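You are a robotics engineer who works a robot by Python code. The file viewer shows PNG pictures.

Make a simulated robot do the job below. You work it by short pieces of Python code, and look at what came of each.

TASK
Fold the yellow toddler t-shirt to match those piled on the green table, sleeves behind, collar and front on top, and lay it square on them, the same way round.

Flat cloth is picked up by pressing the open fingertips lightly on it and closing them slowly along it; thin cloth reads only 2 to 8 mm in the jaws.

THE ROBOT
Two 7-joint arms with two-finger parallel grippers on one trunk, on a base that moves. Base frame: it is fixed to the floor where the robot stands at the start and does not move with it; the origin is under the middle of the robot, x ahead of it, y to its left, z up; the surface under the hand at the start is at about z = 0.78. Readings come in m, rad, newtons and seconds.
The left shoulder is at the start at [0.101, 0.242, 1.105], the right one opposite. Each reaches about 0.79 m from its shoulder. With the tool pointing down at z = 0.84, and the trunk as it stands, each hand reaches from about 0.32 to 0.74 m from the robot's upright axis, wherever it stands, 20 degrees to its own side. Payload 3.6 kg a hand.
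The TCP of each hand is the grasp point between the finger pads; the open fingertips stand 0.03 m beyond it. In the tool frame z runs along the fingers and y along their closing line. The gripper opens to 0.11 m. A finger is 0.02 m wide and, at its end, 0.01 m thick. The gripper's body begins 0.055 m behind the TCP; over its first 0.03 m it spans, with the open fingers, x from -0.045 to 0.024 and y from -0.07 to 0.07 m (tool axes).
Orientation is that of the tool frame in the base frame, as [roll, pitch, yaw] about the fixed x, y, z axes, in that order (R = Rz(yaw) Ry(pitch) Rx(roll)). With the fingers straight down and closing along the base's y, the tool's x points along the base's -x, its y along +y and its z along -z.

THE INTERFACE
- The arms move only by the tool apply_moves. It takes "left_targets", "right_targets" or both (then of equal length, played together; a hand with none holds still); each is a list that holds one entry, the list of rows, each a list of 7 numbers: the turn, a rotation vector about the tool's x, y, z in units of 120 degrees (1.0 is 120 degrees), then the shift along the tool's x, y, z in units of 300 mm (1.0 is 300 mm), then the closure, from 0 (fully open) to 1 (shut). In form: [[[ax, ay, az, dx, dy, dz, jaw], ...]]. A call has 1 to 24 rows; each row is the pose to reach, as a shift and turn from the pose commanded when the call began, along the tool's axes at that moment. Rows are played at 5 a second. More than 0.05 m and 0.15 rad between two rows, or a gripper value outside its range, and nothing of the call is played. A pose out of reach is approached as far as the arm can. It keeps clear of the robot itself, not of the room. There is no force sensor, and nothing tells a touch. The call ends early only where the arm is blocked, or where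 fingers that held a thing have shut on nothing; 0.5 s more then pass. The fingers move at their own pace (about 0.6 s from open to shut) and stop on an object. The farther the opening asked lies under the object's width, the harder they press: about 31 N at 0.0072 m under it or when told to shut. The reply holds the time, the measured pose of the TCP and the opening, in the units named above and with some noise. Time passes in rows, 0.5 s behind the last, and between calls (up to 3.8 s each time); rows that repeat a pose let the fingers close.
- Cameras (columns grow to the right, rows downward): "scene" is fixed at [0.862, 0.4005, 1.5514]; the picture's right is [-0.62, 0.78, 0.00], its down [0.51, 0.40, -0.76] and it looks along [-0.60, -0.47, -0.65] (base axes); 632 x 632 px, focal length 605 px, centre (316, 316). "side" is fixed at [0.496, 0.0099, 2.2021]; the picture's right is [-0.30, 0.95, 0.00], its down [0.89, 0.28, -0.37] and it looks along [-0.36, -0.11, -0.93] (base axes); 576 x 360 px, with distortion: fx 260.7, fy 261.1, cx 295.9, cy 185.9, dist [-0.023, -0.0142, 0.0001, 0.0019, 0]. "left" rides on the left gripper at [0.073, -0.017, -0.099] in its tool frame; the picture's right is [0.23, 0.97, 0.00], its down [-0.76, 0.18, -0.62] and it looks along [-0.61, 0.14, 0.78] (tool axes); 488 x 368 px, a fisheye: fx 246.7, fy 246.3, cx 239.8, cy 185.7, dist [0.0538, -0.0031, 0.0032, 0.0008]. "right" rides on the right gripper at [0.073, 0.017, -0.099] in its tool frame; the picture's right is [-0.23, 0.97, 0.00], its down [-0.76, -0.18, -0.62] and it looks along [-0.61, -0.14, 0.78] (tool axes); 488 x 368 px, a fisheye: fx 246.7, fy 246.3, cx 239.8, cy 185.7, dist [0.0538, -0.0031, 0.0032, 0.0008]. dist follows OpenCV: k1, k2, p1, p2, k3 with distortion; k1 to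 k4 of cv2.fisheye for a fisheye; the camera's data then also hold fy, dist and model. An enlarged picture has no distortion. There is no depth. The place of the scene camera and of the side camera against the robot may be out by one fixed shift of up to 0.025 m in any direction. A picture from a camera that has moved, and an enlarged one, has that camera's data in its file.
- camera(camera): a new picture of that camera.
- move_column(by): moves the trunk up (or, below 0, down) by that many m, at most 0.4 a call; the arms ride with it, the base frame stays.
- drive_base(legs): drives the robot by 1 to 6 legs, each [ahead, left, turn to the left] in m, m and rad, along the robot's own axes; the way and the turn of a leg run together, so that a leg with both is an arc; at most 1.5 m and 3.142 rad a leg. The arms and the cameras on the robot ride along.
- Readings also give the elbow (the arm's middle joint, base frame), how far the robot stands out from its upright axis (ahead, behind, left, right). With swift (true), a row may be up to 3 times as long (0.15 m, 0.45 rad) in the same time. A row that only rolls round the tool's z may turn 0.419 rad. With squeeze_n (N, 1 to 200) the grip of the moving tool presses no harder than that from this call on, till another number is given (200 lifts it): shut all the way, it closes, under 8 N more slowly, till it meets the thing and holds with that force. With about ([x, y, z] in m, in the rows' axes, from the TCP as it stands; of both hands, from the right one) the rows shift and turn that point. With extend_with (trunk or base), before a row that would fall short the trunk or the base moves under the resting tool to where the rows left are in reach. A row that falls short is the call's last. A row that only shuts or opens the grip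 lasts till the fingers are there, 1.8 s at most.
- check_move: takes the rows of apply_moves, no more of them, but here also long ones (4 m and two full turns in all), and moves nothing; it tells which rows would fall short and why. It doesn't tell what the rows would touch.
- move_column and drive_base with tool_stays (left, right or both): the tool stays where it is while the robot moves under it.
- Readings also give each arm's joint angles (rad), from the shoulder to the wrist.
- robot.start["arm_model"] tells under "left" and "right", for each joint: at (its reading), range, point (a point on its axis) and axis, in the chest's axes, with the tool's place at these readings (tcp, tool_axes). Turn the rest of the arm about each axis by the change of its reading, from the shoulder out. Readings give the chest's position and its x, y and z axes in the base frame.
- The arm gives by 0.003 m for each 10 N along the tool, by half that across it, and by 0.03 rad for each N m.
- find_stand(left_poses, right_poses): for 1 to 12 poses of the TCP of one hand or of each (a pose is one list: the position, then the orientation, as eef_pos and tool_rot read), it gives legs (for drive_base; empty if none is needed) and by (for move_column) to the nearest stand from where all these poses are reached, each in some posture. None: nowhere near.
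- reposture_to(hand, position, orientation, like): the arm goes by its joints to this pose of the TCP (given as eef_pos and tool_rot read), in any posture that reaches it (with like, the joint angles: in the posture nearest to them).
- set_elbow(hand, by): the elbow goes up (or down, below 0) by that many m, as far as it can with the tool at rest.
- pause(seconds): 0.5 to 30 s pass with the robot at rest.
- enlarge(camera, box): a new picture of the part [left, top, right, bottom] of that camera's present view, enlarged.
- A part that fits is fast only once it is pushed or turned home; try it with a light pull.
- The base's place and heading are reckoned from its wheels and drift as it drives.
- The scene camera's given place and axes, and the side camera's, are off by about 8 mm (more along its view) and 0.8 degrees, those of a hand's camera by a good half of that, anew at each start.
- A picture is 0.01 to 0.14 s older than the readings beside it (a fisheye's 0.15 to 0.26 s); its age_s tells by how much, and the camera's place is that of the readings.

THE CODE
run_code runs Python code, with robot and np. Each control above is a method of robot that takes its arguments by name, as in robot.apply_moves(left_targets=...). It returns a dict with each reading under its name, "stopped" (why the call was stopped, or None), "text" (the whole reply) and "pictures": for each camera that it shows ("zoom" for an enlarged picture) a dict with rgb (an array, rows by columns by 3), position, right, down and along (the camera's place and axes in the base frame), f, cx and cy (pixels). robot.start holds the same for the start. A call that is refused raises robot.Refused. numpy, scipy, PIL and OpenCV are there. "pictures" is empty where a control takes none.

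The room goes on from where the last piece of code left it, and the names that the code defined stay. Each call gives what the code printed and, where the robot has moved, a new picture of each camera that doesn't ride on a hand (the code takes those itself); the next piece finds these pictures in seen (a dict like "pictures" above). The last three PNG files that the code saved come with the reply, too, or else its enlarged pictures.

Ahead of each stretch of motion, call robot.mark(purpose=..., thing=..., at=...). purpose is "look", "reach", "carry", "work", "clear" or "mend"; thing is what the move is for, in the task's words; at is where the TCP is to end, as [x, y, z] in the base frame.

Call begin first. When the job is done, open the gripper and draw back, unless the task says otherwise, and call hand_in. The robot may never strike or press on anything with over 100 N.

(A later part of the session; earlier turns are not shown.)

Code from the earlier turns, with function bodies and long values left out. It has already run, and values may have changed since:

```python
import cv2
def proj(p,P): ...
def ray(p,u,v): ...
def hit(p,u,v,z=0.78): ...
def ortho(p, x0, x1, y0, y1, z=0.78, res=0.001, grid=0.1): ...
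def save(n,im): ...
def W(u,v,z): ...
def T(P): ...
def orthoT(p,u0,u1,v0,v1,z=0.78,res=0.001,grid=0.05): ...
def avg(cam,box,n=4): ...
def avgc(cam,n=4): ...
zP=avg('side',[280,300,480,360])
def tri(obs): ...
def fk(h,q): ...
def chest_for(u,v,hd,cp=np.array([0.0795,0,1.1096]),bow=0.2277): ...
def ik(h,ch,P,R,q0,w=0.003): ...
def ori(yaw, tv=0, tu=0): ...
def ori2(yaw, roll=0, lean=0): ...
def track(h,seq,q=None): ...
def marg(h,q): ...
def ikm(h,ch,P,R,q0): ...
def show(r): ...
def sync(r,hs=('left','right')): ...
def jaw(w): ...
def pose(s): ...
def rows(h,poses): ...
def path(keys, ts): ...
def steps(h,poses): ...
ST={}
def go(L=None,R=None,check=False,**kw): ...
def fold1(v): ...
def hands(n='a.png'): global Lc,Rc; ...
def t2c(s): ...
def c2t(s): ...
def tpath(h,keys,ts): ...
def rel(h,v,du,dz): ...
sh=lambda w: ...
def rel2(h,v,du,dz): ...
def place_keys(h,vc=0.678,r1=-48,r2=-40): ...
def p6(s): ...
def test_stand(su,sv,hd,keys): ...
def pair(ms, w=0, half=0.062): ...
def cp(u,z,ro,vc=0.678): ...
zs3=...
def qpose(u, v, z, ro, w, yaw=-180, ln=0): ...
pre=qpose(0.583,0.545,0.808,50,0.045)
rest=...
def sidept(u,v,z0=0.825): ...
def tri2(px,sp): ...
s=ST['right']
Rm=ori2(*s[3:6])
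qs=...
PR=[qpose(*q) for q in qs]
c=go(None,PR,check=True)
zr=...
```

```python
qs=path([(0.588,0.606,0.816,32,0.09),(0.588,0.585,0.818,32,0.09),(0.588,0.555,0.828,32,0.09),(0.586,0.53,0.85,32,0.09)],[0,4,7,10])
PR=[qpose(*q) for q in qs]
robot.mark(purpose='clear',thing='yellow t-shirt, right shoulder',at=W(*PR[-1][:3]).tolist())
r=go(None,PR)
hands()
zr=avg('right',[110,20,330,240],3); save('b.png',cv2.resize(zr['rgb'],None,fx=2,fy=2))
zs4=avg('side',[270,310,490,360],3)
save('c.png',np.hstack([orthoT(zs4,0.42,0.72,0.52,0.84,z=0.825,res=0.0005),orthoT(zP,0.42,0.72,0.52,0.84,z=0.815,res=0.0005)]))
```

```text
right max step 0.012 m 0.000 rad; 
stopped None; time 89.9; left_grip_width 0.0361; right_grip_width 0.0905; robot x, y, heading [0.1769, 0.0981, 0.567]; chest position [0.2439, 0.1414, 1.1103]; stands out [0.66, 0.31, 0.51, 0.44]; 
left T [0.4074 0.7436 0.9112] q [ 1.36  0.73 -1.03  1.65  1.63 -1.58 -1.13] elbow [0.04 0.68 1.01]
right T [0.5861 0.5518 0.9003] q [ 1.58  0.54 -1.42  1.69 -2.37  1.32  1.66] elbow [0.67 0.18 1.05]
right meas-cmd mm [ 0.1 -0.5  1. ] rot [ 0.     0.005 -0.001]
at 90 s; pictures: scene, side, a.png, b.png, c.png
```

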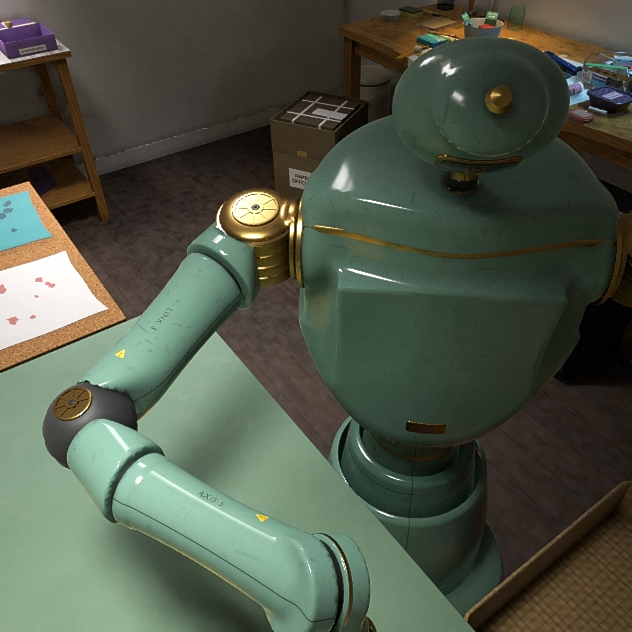

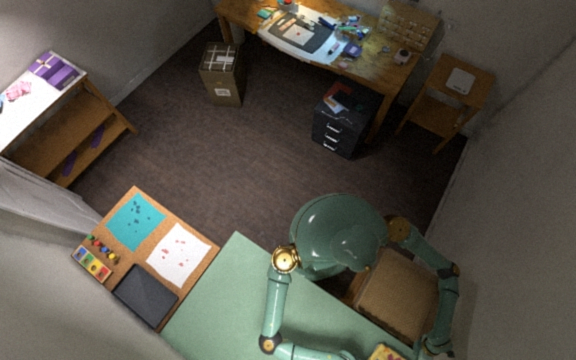

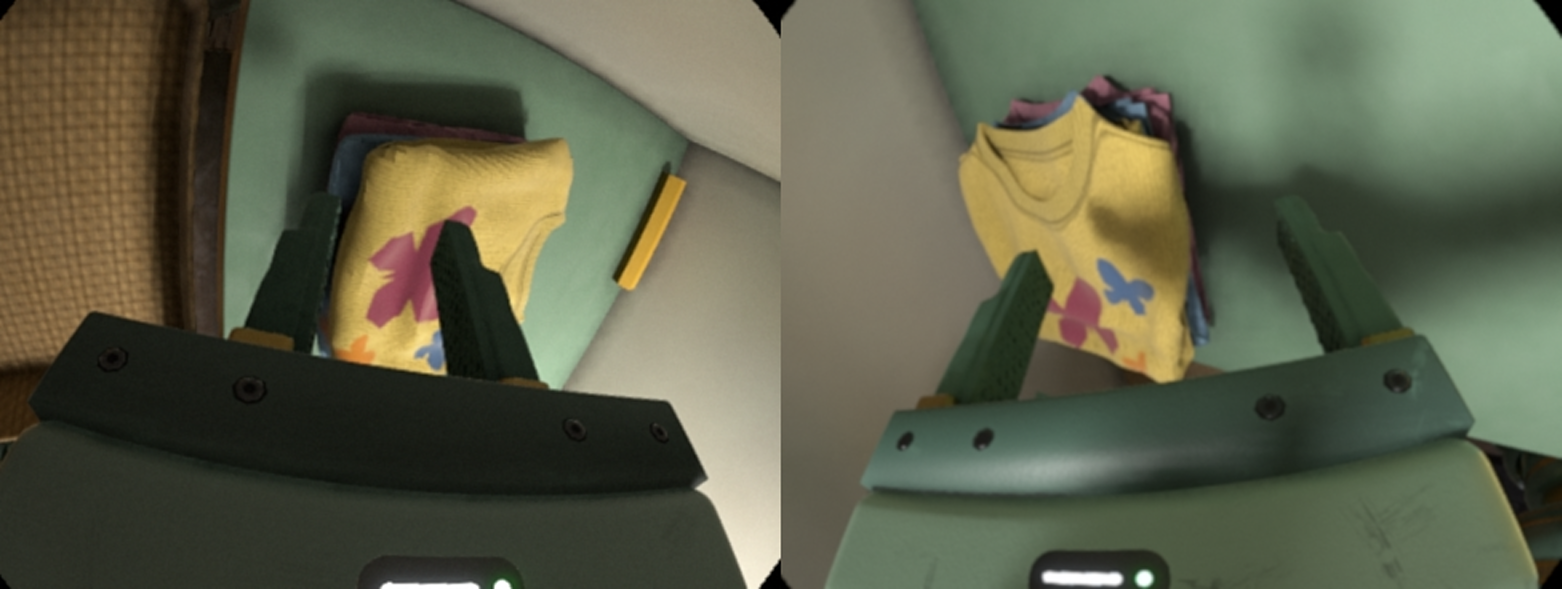

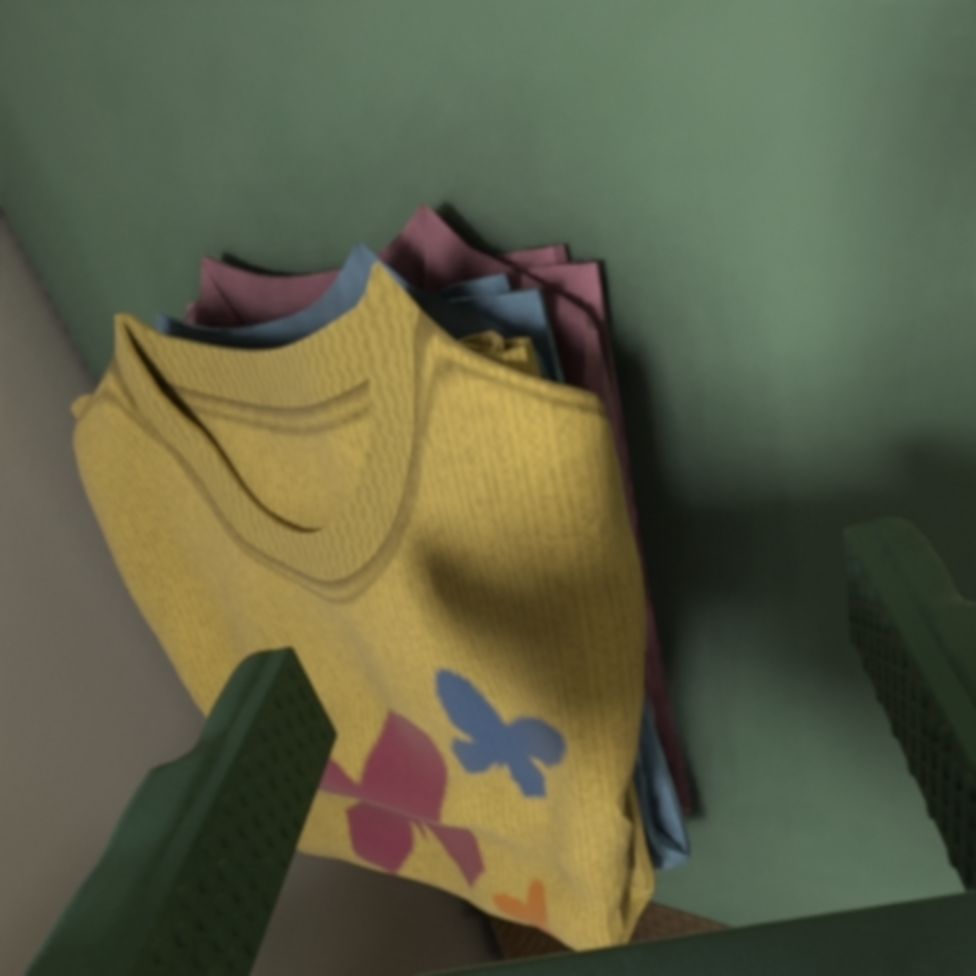

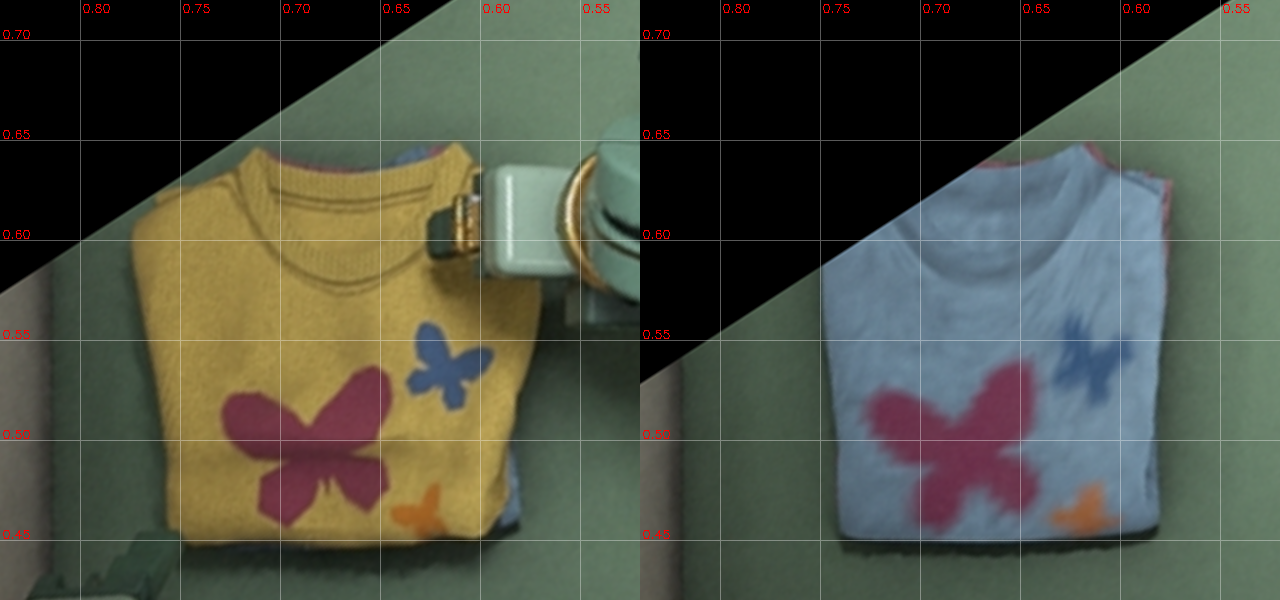

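```python
for z in(0.815,0.82,0.825,0.83): print(z,'corner',T(hit(zr,607/2,402/2,z)).round(3),'edge',T(hit(zr,643/2,600/2,z)).round(3))
print('red corner',T(hit(zr,604/2,263/2,0.789)).round(3),'blue corner',T(hit(zr,541/2,291/2,0.806)).round(3))
print('collar tip R',tri2((376,262),sidept(0.647,0.612)),'collar tip L',tri2((122,315),sidept(0.645,0.711)))
za=avg('left',[190,60,380,250],3); save('a.png',cv2.resize(za['rgb'],None,fx=1.8,fy=1.8))
save('b.png',orthoT(za,0.40,0.70,0.62,0.88,z=0.82,res=0.0004,grid=0.02))
print(T(za['position']))
```

```text
0.815 corner [0.602 0.596 0.815] edge [0.554 0.598 0.815]
0.82 corner [0.604 0.593 0.82 ] edge [0.557 0.594 0.82 ]
0.825 corner [0.606 0.589 0.825] edge [0.56  0.591 0.825]
0.83 corner [0.608 0.586 0.83 ] edge [0.564 0.587 0.83 ]
red corner [0.624 0.607 0.789] blue corner [0.623 0.613 0.806]
collar tip R (array([0.6377, 0.6172, 0.845 ]), np.float64(0.0047)) collar tip L (array([0.6357, 0.7172, 0.8377]), np.float64(0.0025))
[0.34143509 0.80378012 0.9976    ]
at 90 s; pictures: a.png, b.png
```

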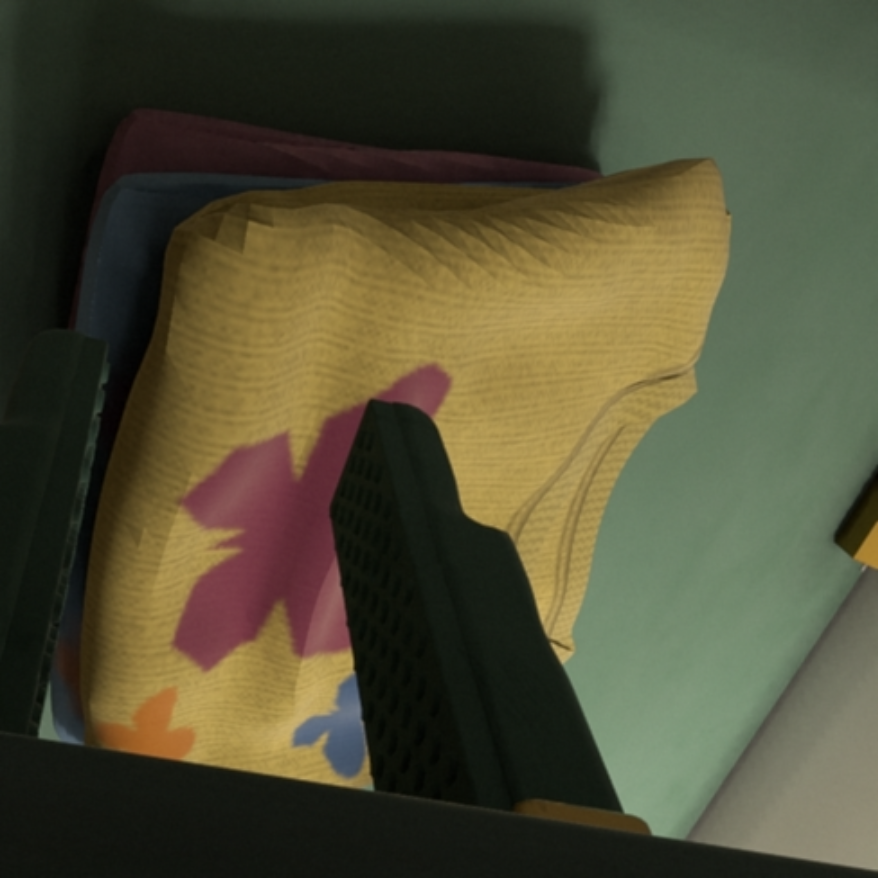

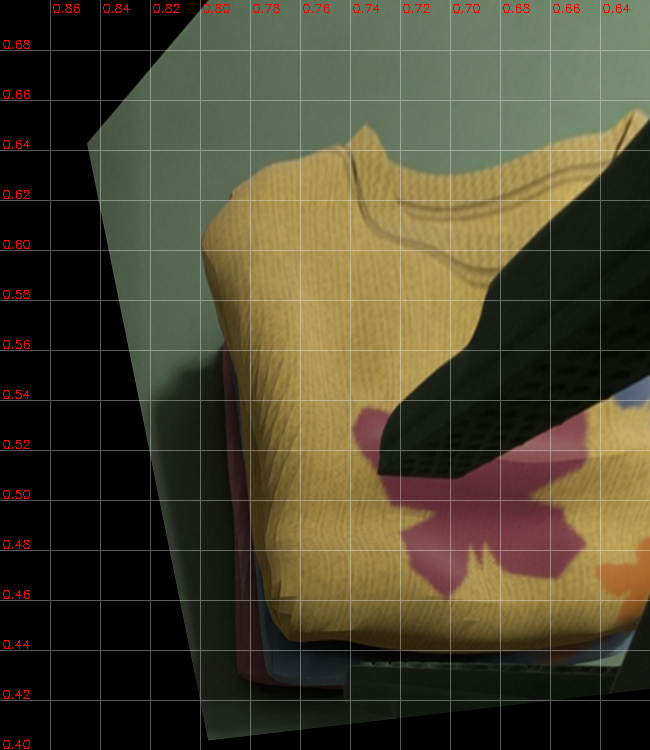

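```python
def lq(u,v,z,w,ro=7,ln=-35):
    Rm=ori2(0,ro,ln); P=W(u,v,z)-Rm@np.array([0,w/2,0.03]); return (*T(P),0,ro,ln,w)
def hull(s):
    Rm=ori2(*s[3:6]);P=W(*s[:3])
    pts=[(a,b,c) for a in(-.045,.024) for b in(-.07,.07) for c in(-.055,-.1)]+[(a,b,c) for a in(.06,.09) for b in(-.032,0) for c in(-.083,-.115)]+[(.055*np.cos(t),.055*np.sin(t),c) for t in np.arange(0,6.3,.5) for c in(-.15,-.22)]
    X=np.array([T(P+Rm@np.array(p)) for p in pts]); return X[:,1].max().round(3),X[:,2].min().round(3)
for ln in(-30,-35,-40):
    top=lq(0.575,0.800,0.865,0.11,7,ln); dn=lq(0.583,0.800,0.821,0.11,7,ln)
    PL=path([ST['left'],(0.48,0.725,0.915,-45,-12,ln/2.5,0.08),top],[0,7,14])
    sq=[dn,lq(0.583,0.757,0.824,0.067,7,ln)]
    c=go(PL+sq,None,check=True); print(ln,max(hull(s)[0] for s in PL+sq),min(hull(s)[1] for s in PL+sq))
```

```text
left max step 0.045 m 0.134 rad; every row is in reach
-30 0.831 0.88
left max step 0.045 m 0.138 rad; every row is in reach
-35 0.831 0.868
left max step 0.045 m 0.142 rad; every row is in reach
-40 0.831 0.856
at 90 s; pictures: scene, side
```

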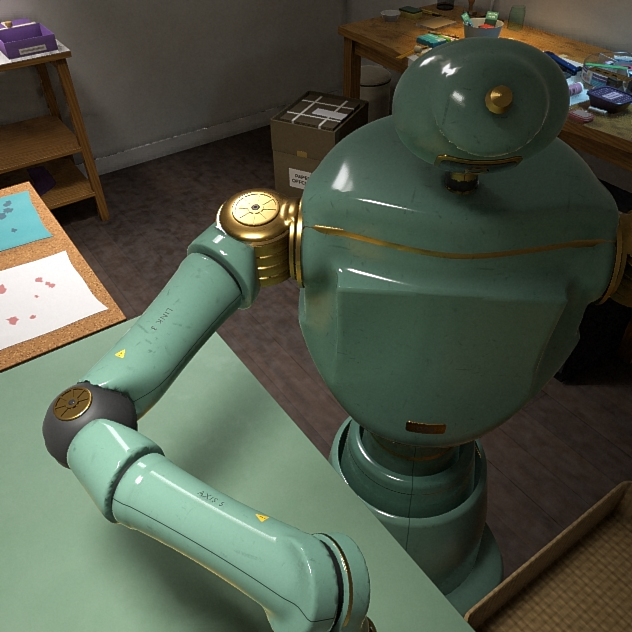

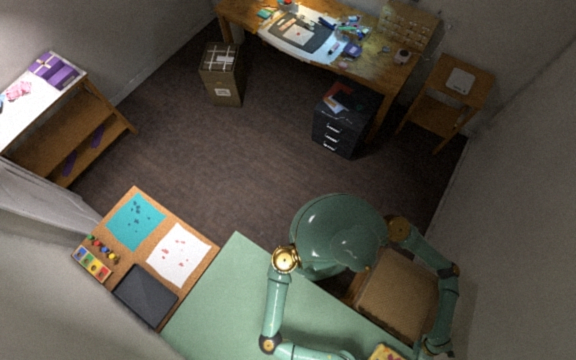

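```python
top=lq(0.577,0.797,0.858,0.11,5,-35)
PL=path([ST['left'],(0.48,0.72,0.915,-45,-12,-14,0.08),top],[0,7,14])
PR=[qpose(*q) for q in path([(0.586,0.53,0.85,32,0.09),(0.574,0.553,0.819,38,0.05)],[0,14])]
print(max(hull(s)[0] for s in PL))
c=go(PL+[lq(0.583,0.797,0.821,0.11,5,-35),lq(0.583,0.757,0.823,0.07,5,-35)],PR+[qpose(0.574,0.57,0.8185,38,0.05),qpose(0.574,0.612,0.820,38,0.05)],check=True)
if 'every row' in c['text']:
    robot.mark(purpose='mend',thing='yellow t-shirt, square both shoulders with the pile',at=W(*top[:3]).tolist())
    r=go(PL,PR)
    hands()
    save('b.png',orthoT(Lc,0.46,0.70,0.62,0.88,z=0.825,res=0.0004,grid=0.02))
    zr=avg('right',[150,20,400,270],3); save('c.png',cv2.resize(zr['rgb'],None,fx=2,fy=2))
```

```text
0.823
left max step 0.037 m 0.134 rad; right max step 0.042 m 0.007 rad; every row is in reach
left max step 0.015 m 0.134 rad; right max step 0.003 m 0.007 rad; 
stopped None; time 93.2; left_grip_width 0.11; right_grip_width 0.0504; robot x, y, heading [0.1769, 0.0981, 0.567]; chest position [0.2439, 0.1413, 1.1103]; stands out [0.79, 0.31, 0.37, 0.44]; 
left T [0.5592 0.7441 0.8883] q [ 1.5   0.24 -1.07  0.83  1.74 -1.34 -0.  ] elbow [0.19 0.63 1.03]
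right T [0.5743 0.5537 0.8597] q [ 1.45  0.55 -1.41  1.74 -2.51  1.18  1.78] elbow [0.67 0.16 1.01]
left meas-cmd mm [-0.6 -0.3  1. ] rot [-0.002  0.002  0.001]
right meas-cmd mm [ 0.3 -0.6  1.7] rot [-0.004  0.004  0.001]
at 93 s; pictures: scene, side, a.png, b.png, c.png
```

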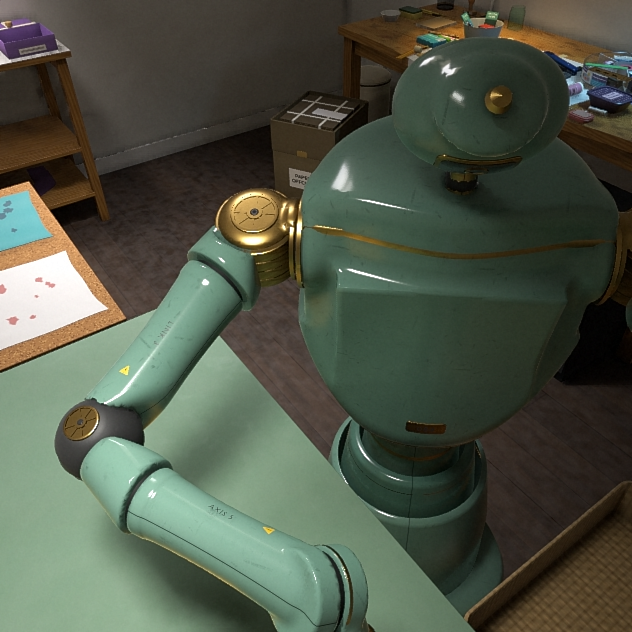

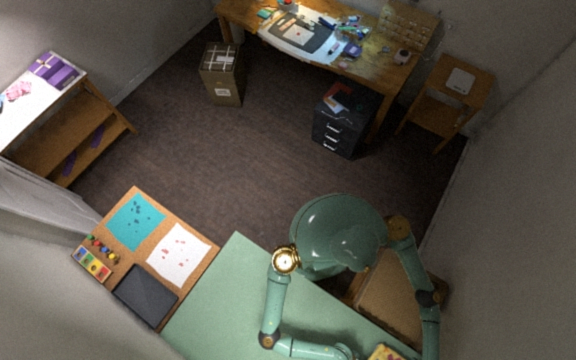

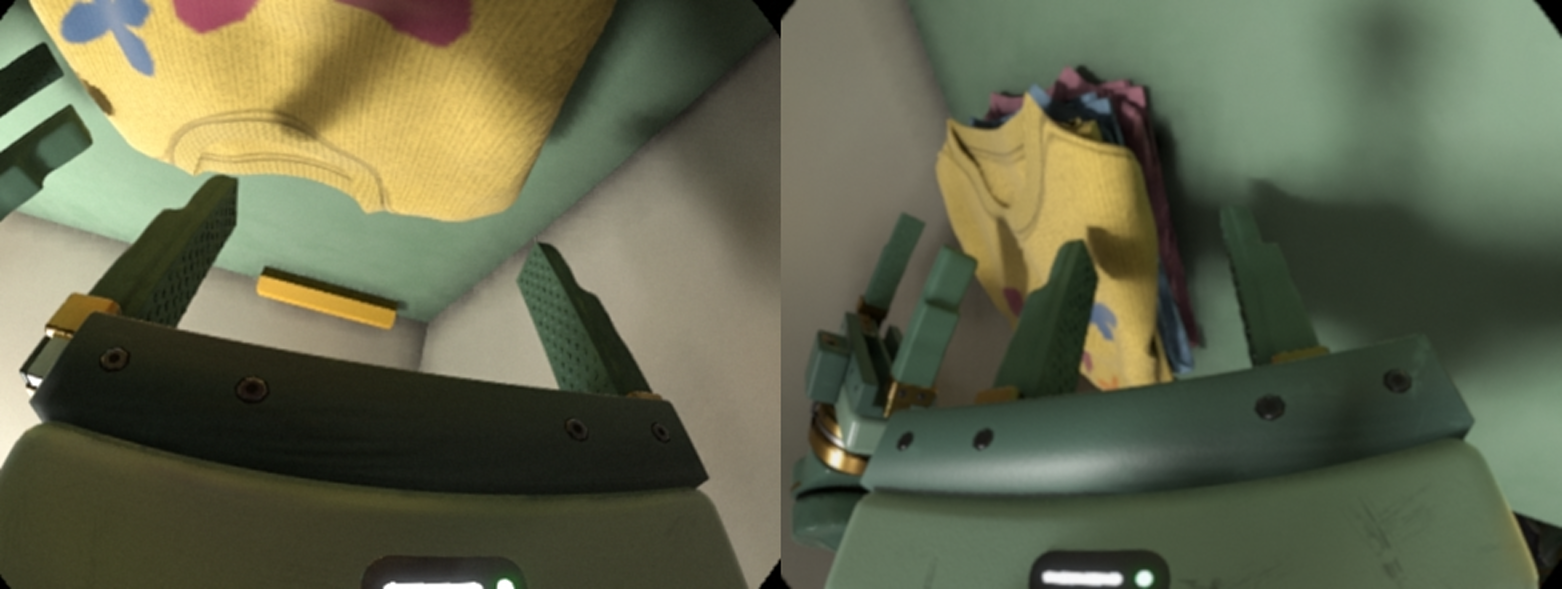

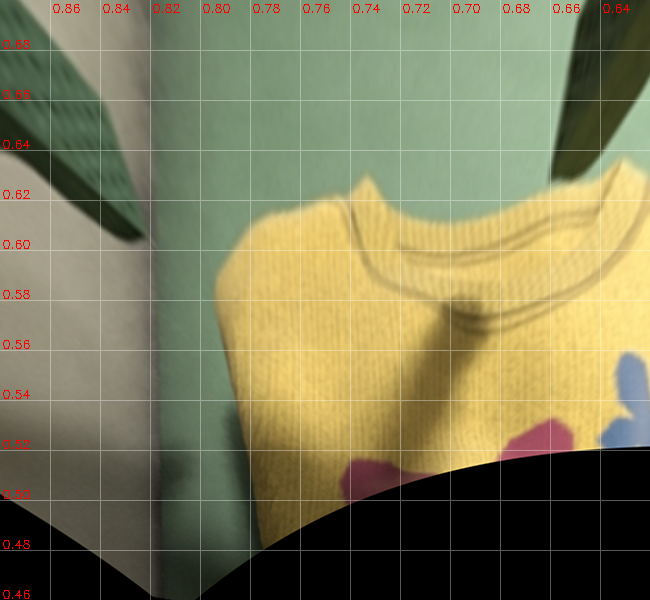

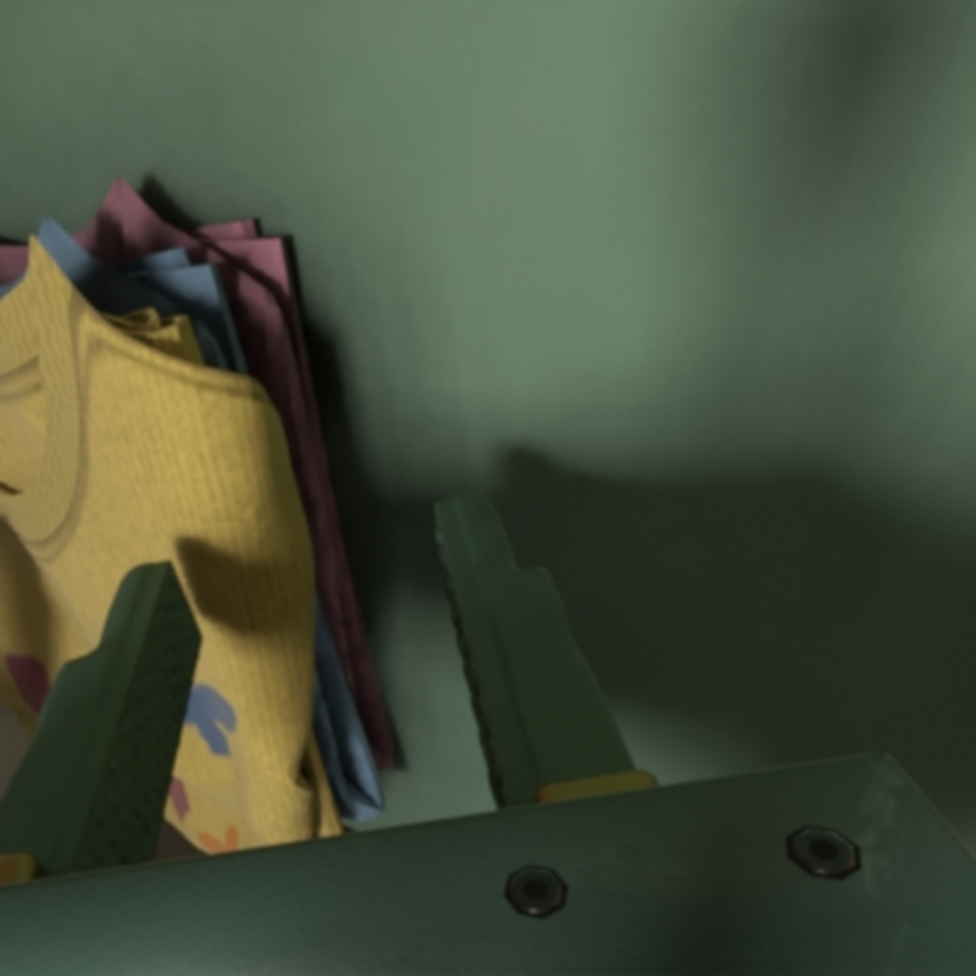

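```python
lk=path([(0.577,0.797,0.858,0.11),(0.580,0.803,0.835,0.11),(0.581,0.802,0.821,0.11),(0.582,0.780,0.821,0.088),(0.583,0.755,0.8215,0.066)],[0,2,4,8,13])
rk=path([(0.574,0.553,0.819,38,0.05),(0.574,0.562,0.8185,38,0.056),(0.574,0.573,0.818,38,0.06),(0.574,0.592,0.8185,38,0.06),(0.575,0.613,0.8205,38,0.06)],[0,2,4,8,13])
PL=[lq(*k,5,-35) for k in lk]; PR=[qpose(*k) for k in rk]
print(max(hull(s)[0] for s in PL))
c=go(PL,PR,check=True)
if 'every row' in c['text']:
    robot.mark(purpose='mend',thing='yellow t-shirt, square both shoulders with the pile',at=W(*PL[-1][:3]).tolist())
    r=go(PL,PR)
    hands()
    zr=avg('right',[110,20,360,270],3); save('b.png',cv2.resize(zr['rgb'],None,fx=2,fy=2))
```

```text
0.829
left max step 0.014 m 0.000 rad; right max step 0.006 m 0.000 rad; every row is in reach
left max step 0.014 m 0.000 rad; right max step 0.006 m 0.000 rad; 
stopped None; time 96.3; left_grip_width 0.0649; right_grip_width 0.0586; robot x, y, heading [0.1769, 0.0981, 0.567]; chest position [0.2439, 0.1413, 1.11]; stands out [0.76, 0.31, 0.36, 0.39]; 
left T [0.565  0.7244 0.8499] q [ 1.43  0.22 -1.08  0.87  1.66 -1.25  0.  ] elbow [0.19 0.63 1.01]
right T [0.5755 0.6179 0.8646] q [ 1.5   0.35 -1.42  1.44 -2.42  1.13  1.68] elbow [0.64 0.22 1.02]
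left meas-cmd mm [-0.7  0.2  1. ] rot [-0.002  0.001 -0.001]
right meas-cmd mm [ 0.5 -0.3  2. ] rot [-0.006  0.005  0.003]
at 97 s; pictures: scene, side, a.png, b.png
```

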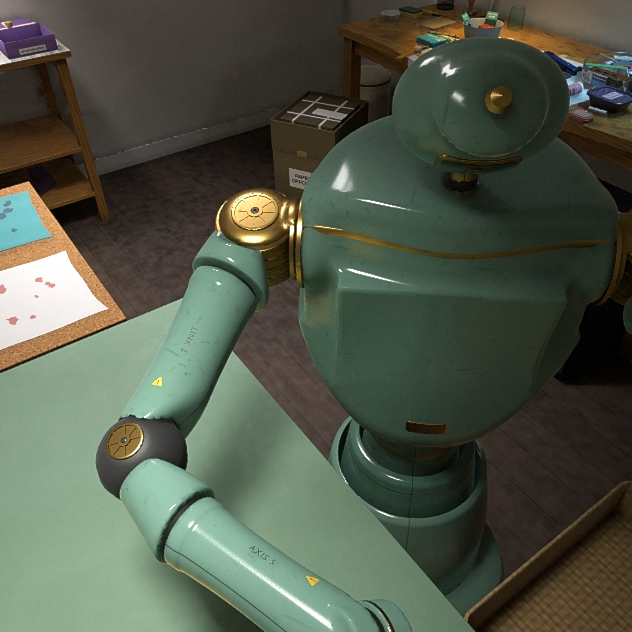

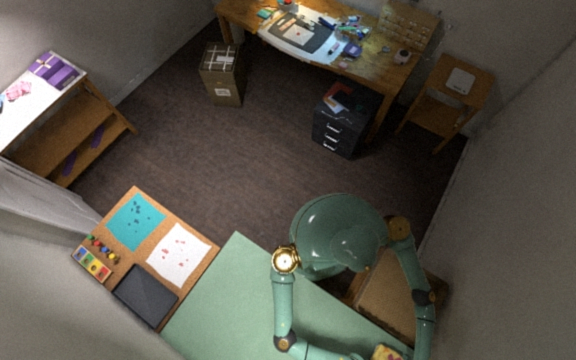

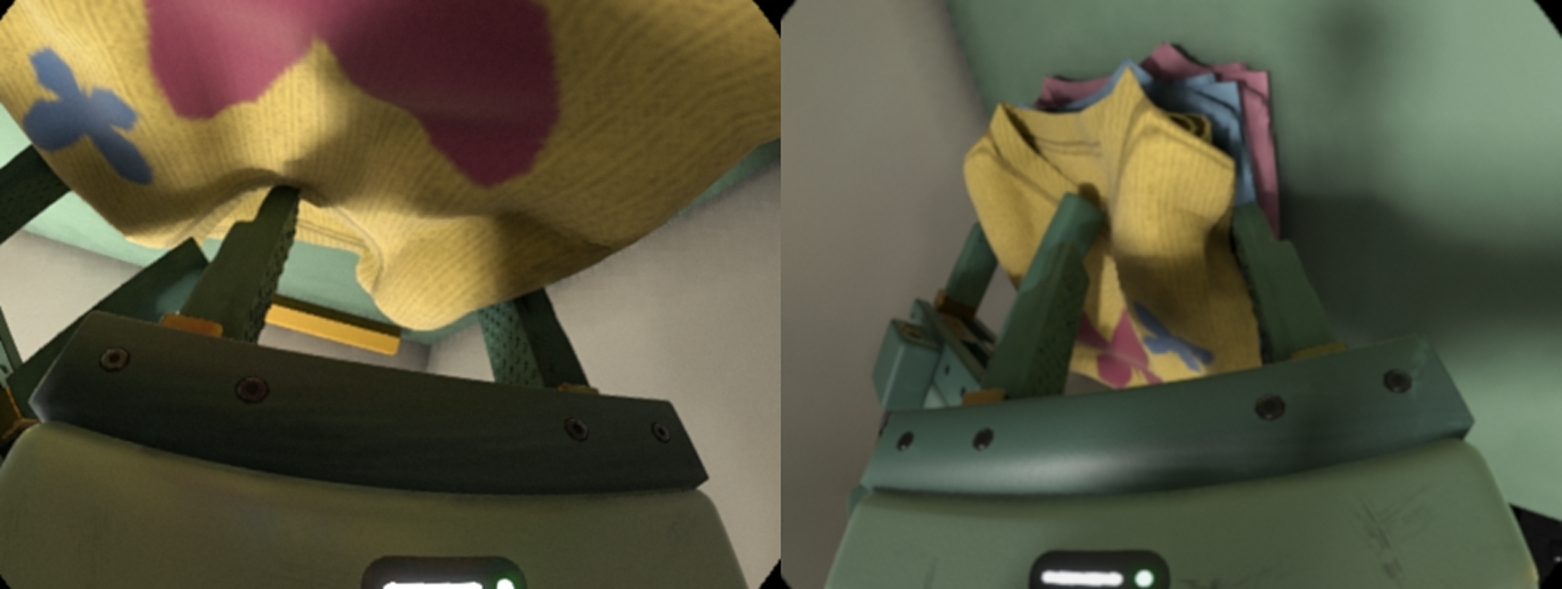

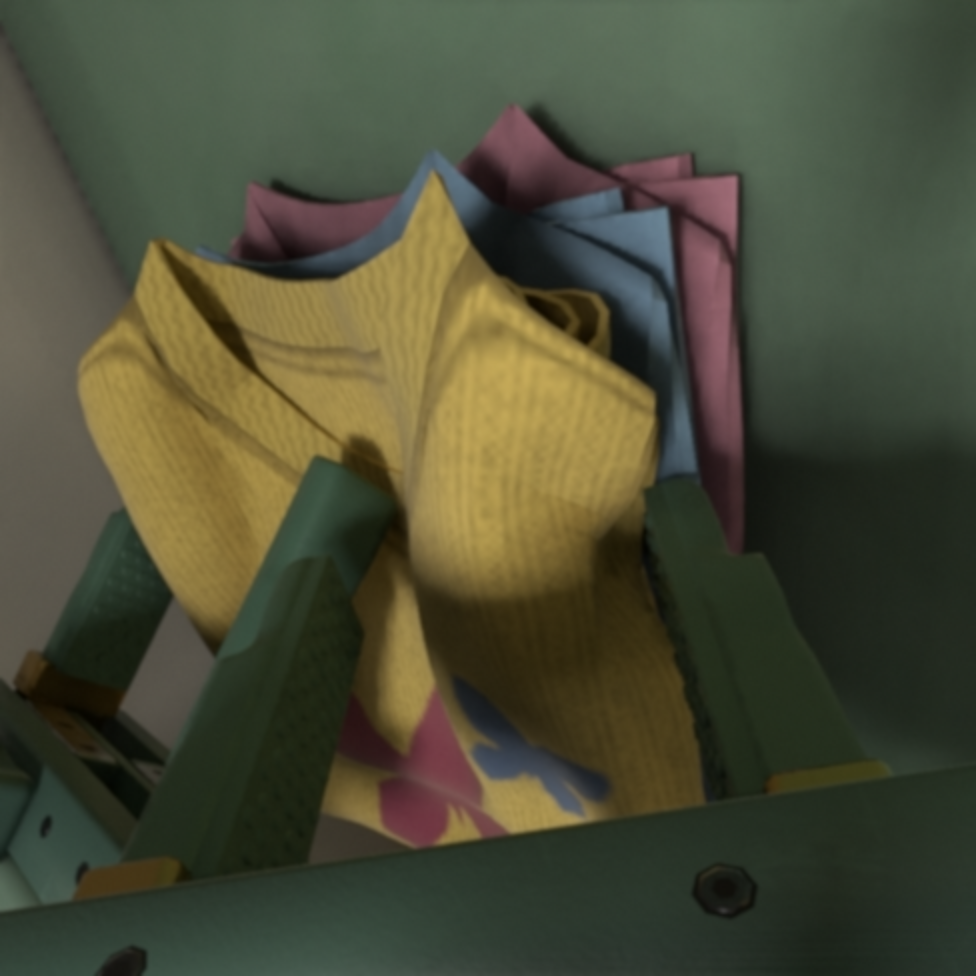

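```python
lk=path([(0.583,0.755,0.8215,0.066),(0.582,0.778,0.822,0.088),(0.581,0.800,0.824,0.11),(0.565,0.800,0.875,0.11),(0.52,0.795,0.925,0.11)],[0,4,7,11,14])
rk=path([(0.575,0.613,0.8205,38,0.06),(0.575,0.590,0.821,38,0.07),(0.575,0.567,0.825,38,0.08),(0.572,0.53,0.845,38,0.09),(0.568,0.495,0.865,38,0.09)],[0,4,7,11,14])
PL=[lq(*k,5,-35) for k in lk]; PR=[qpose(*k) for k in rk]
print(max(hull(s)[0] for s in PL))
c=go(PL,PR,check=True)
if 'every row' in c['text']:
    robot.mark(purpose='clear',thing='yellow t-shirt, on the pile',at=W(*PL[-1][:3]).tolist())
    r=go(PL,PR)
    hands()
    zr=avg('right',[90,20,310,240],3); save('b.png',cv2.resize(zr['rgb'],None,fx=2,fy=2))
    zs5=avg('side',[270,310,490,360],3)
    save('c.png',np.hstack([orthoT(zs5,0.42,0.72,0.52,0.84,z=0.825,res=0.0005),orthoT(zP,0.42,0.72,0.52,0.84,z=0.815,res=0.0005)]))
```

```text
0.826
left max step 0.026 m 0.000 rad; right max step 0.014 m 0.000 rad; every row is in reach
left max step 0.026 m 0.000 rad; right max step 0.014 m 0.000 rad; 
stopped None; time 101.4; left_grip_width 0.1098; right_grip_width 0.0905; robot x, y, heading [0.1769, 0.0981, 0.567]; chest position [0.2442, 0.1416, 1.1089]; stands out [0.75, 0.31, 0.44, 0.48]; 
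left T [0.502  0.7419 0.9548] q [ 1.54  0.48 -1.07  1.22  1.85 -1.48  0.24] elbow [0.12 0.67 1.04]
right T [0.5686 0.5115 0.9174] q [ 1.54  0.68 -1.38  1.96 -2.47  1.3   1.8 ] elbow [0.69 0.13 1.04]
left meas-cmd mm [-0.8 -0.4  0.5] rot [ 0.    -0.005 -0.002]
right meas-cmd mm [ 0.6 -0.4  1.1] rot [ 0.     0.004 -0.006]
at 101 s; pictures: scene, side, a.png, b.png, c.png
```

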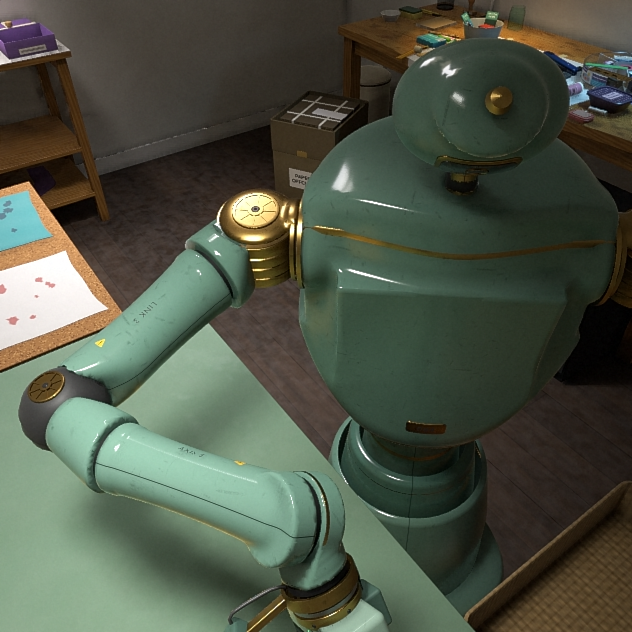

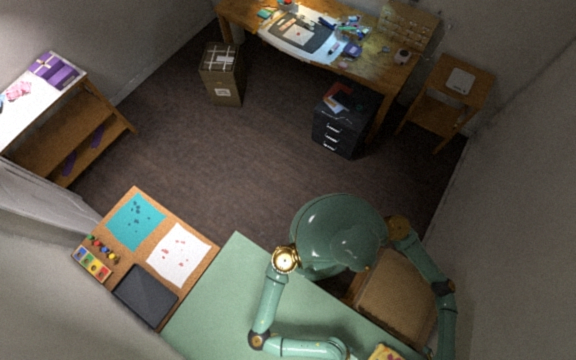

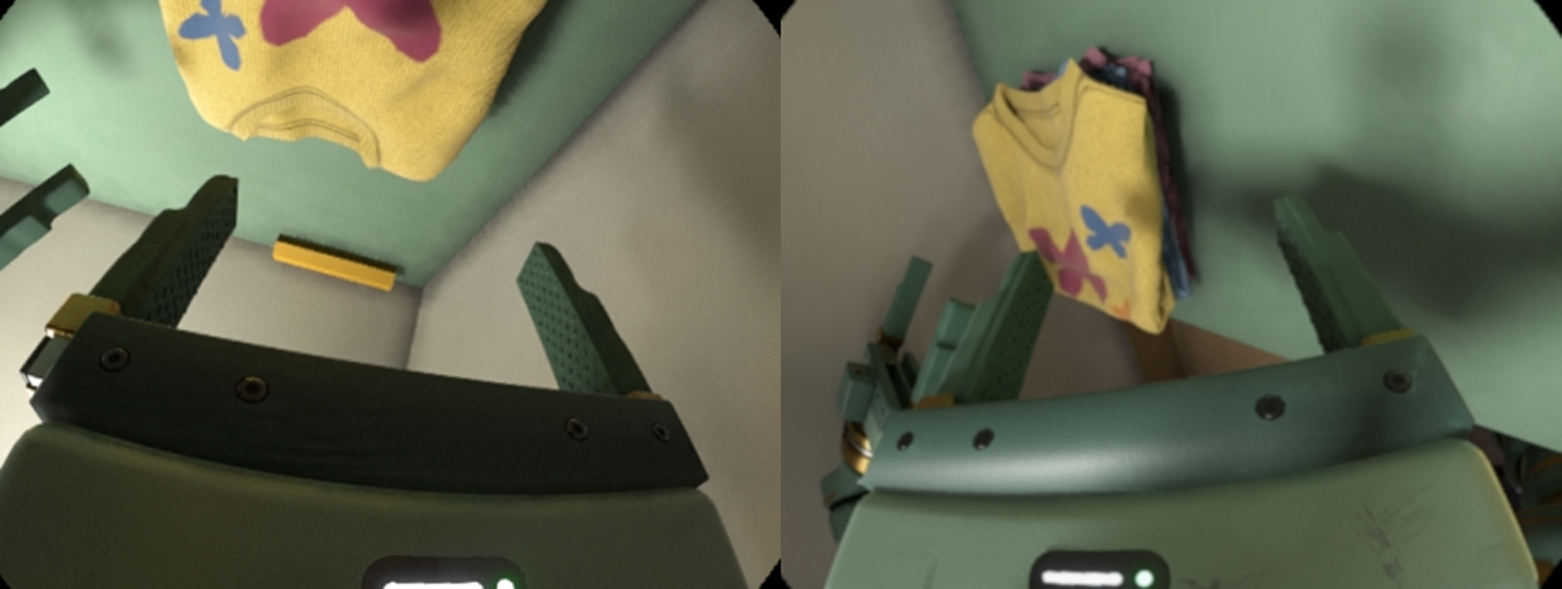

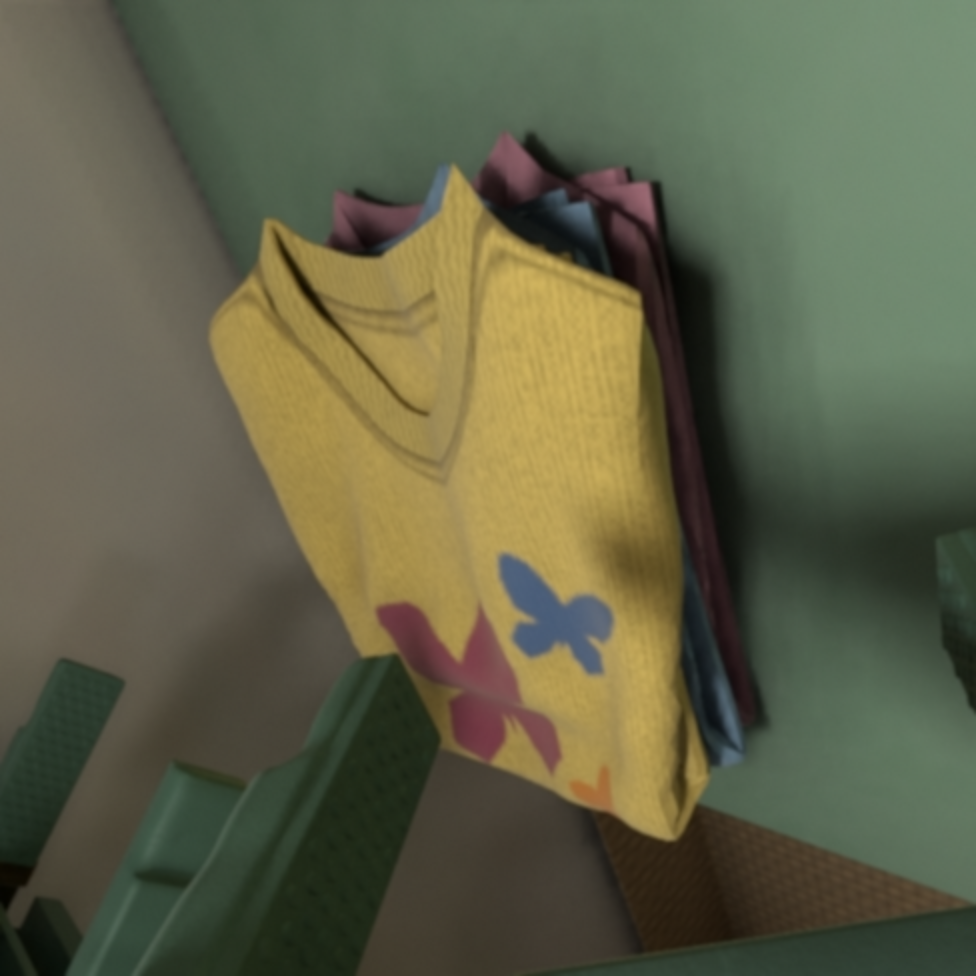

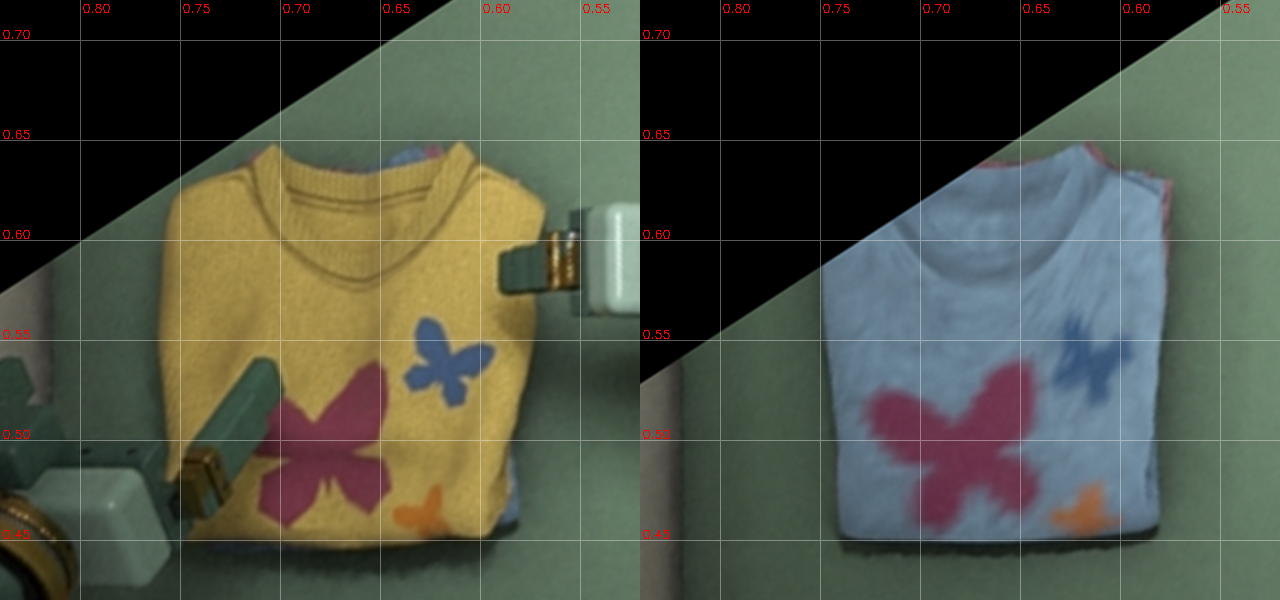

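```python
for nm,px,sp in(('collar R',(454,166),(0.649,0.610)),('neck R',(487,222),(0.635,0.601)),('corner R',(641,297),(0.615,0.568)),('collar L',(272,220),(0.648,0.703)),('neck L',(257,275),(0.634,0.717)),('shoulder L',(210,325),(0.620,0.752)),('collar front',(443,478),(0.575,0.661)),('blue tip',(503,555),(0.561,0.627)),('big L',(380,610),(0.524,0.722)),('low wing',(555,772),(0.466,0.652))):
    print(nm,tri2(px,sidept(*sp)))
za=avg('left',[80,0,360,150],3); save('a.png',cv2.resize(za['rgb'],None,fx=2,fy=2))
```

```text
collar R (array([0.6381, 0.6155, 0.8415]), np.float64(0.0004))
neck R (array([0.6257, 0.6061, 0.8445]), np.float64(0.004))
corner R (array([0.6066, 0.5772, 0.8338]), np.float64(0.0034))
collar L (array([0.6374, 0.7101, 0.8344]), np.float64(0.0009))
neck L (array([0.6243, 0.7222, 0.8394]), np.float64(0.0019))
shoulder L (array([0.6118, 0.7549, 0.8449]), np.float64(0.0059))
collar front (array([0.5656, 0.6664, 0.8409]), np.float64(0.0016))
blue tip (array([0.5515, 0.6283, 0.8557]), np.float64(0.0035))
big L (array([0.5158, 0.7232, 0.8509]), np.float64(0.0039))
low wing (array([0.4587, 0.6559, 0.8492]), np.float64(0.0045))
at 101 s; pictures: a.png
```

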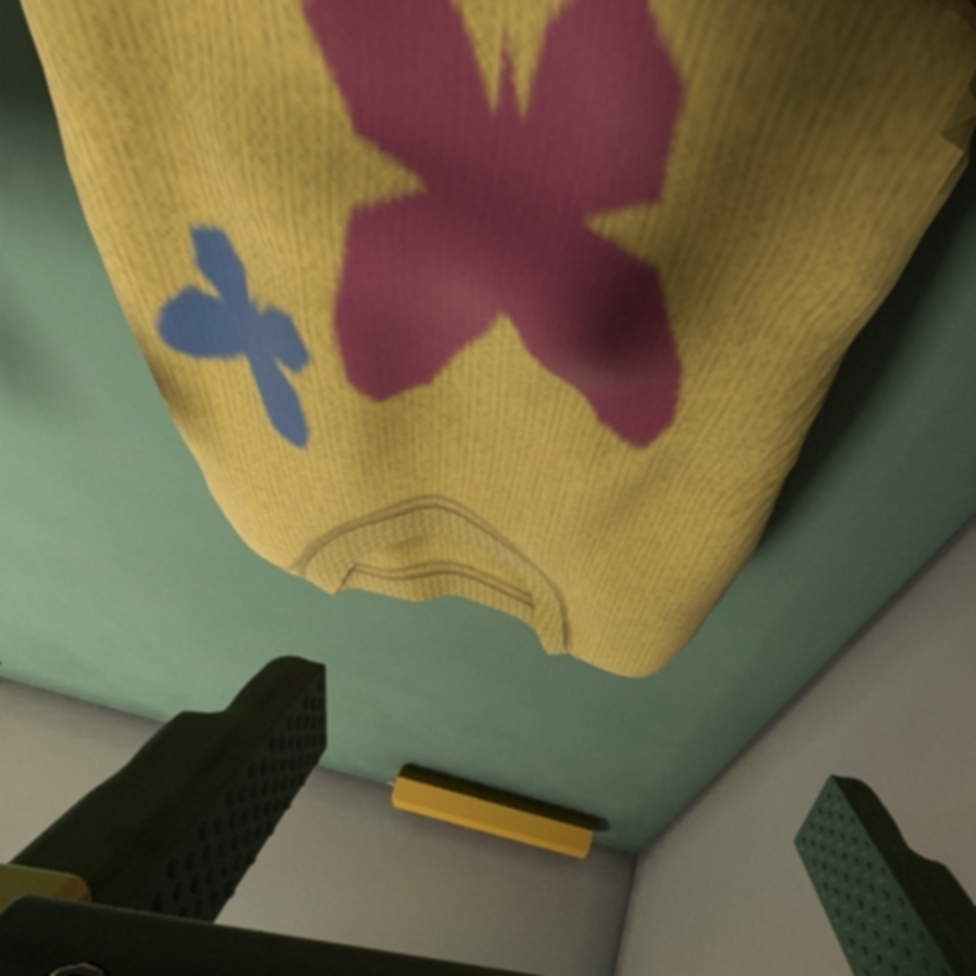

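```python
PL=path([ST['left'],(0.40,0.70,1.03,0,2,-25,0.11)],[0,6]); PR=path([ST['right'],(0.55,0.42,1.0,-180,28,0,0.11)],[0,6])
c=go(PL,PR,check=True)
if 'every row' in c['text']:
    robot.mark(purpose='clear',thing='yellow t-shirt, on the pile',at=W(*PL[-1][:3]).tolist())
    r=go(PL,PR)
    hands()
    save('b.png',np.hstack([orthoT(avg('side',[270,310,490,360],3),0.40,0.72,0.52,0.84,z=0.83,res=0.0005),orthoT(Lc,0.40,0.72,0.53,0.85,z=0.835,res=0.0005)]))
```

```text
left max step 0.022 m 0.030 rad; right max step 0.021 m 0.029 rad; every row is in reach
left max step 0.022 m 0.030 rad; right max step 0.021 m 0.029 rad; 
stopped None; time 103.0; left_grip_width 0.1098; right_grip_width 0.11; robot x, y, heading [0.1768, 0.0981, 0.567]; chest position [0.2439, 0.1415, 1.1091]; stands out [0.65, 0.31, 0.51, 0.52]; 
left T [0.399  0.6999 1.0311] q [ 1.74  0.74 -1.16  1.65  2.13 -1.81  0.62] elbow [0.05 0.69 1.1 ]
right T [0.55   0.419  1.0008] q [ 1.8   0.83 -1.34  2.21 -2.23  1.64  1.75] elbow [0.7  0.09 1.11]
left meas-cmd mm [-1.  -0.1  1.1] rot [0.    0.    0.001]
right meas-cmd mm [ 0.  -1.   0.8] rot [-0.     0.005  0.001]
at 103 s; pictures: scene, side, a.png, b.png
```

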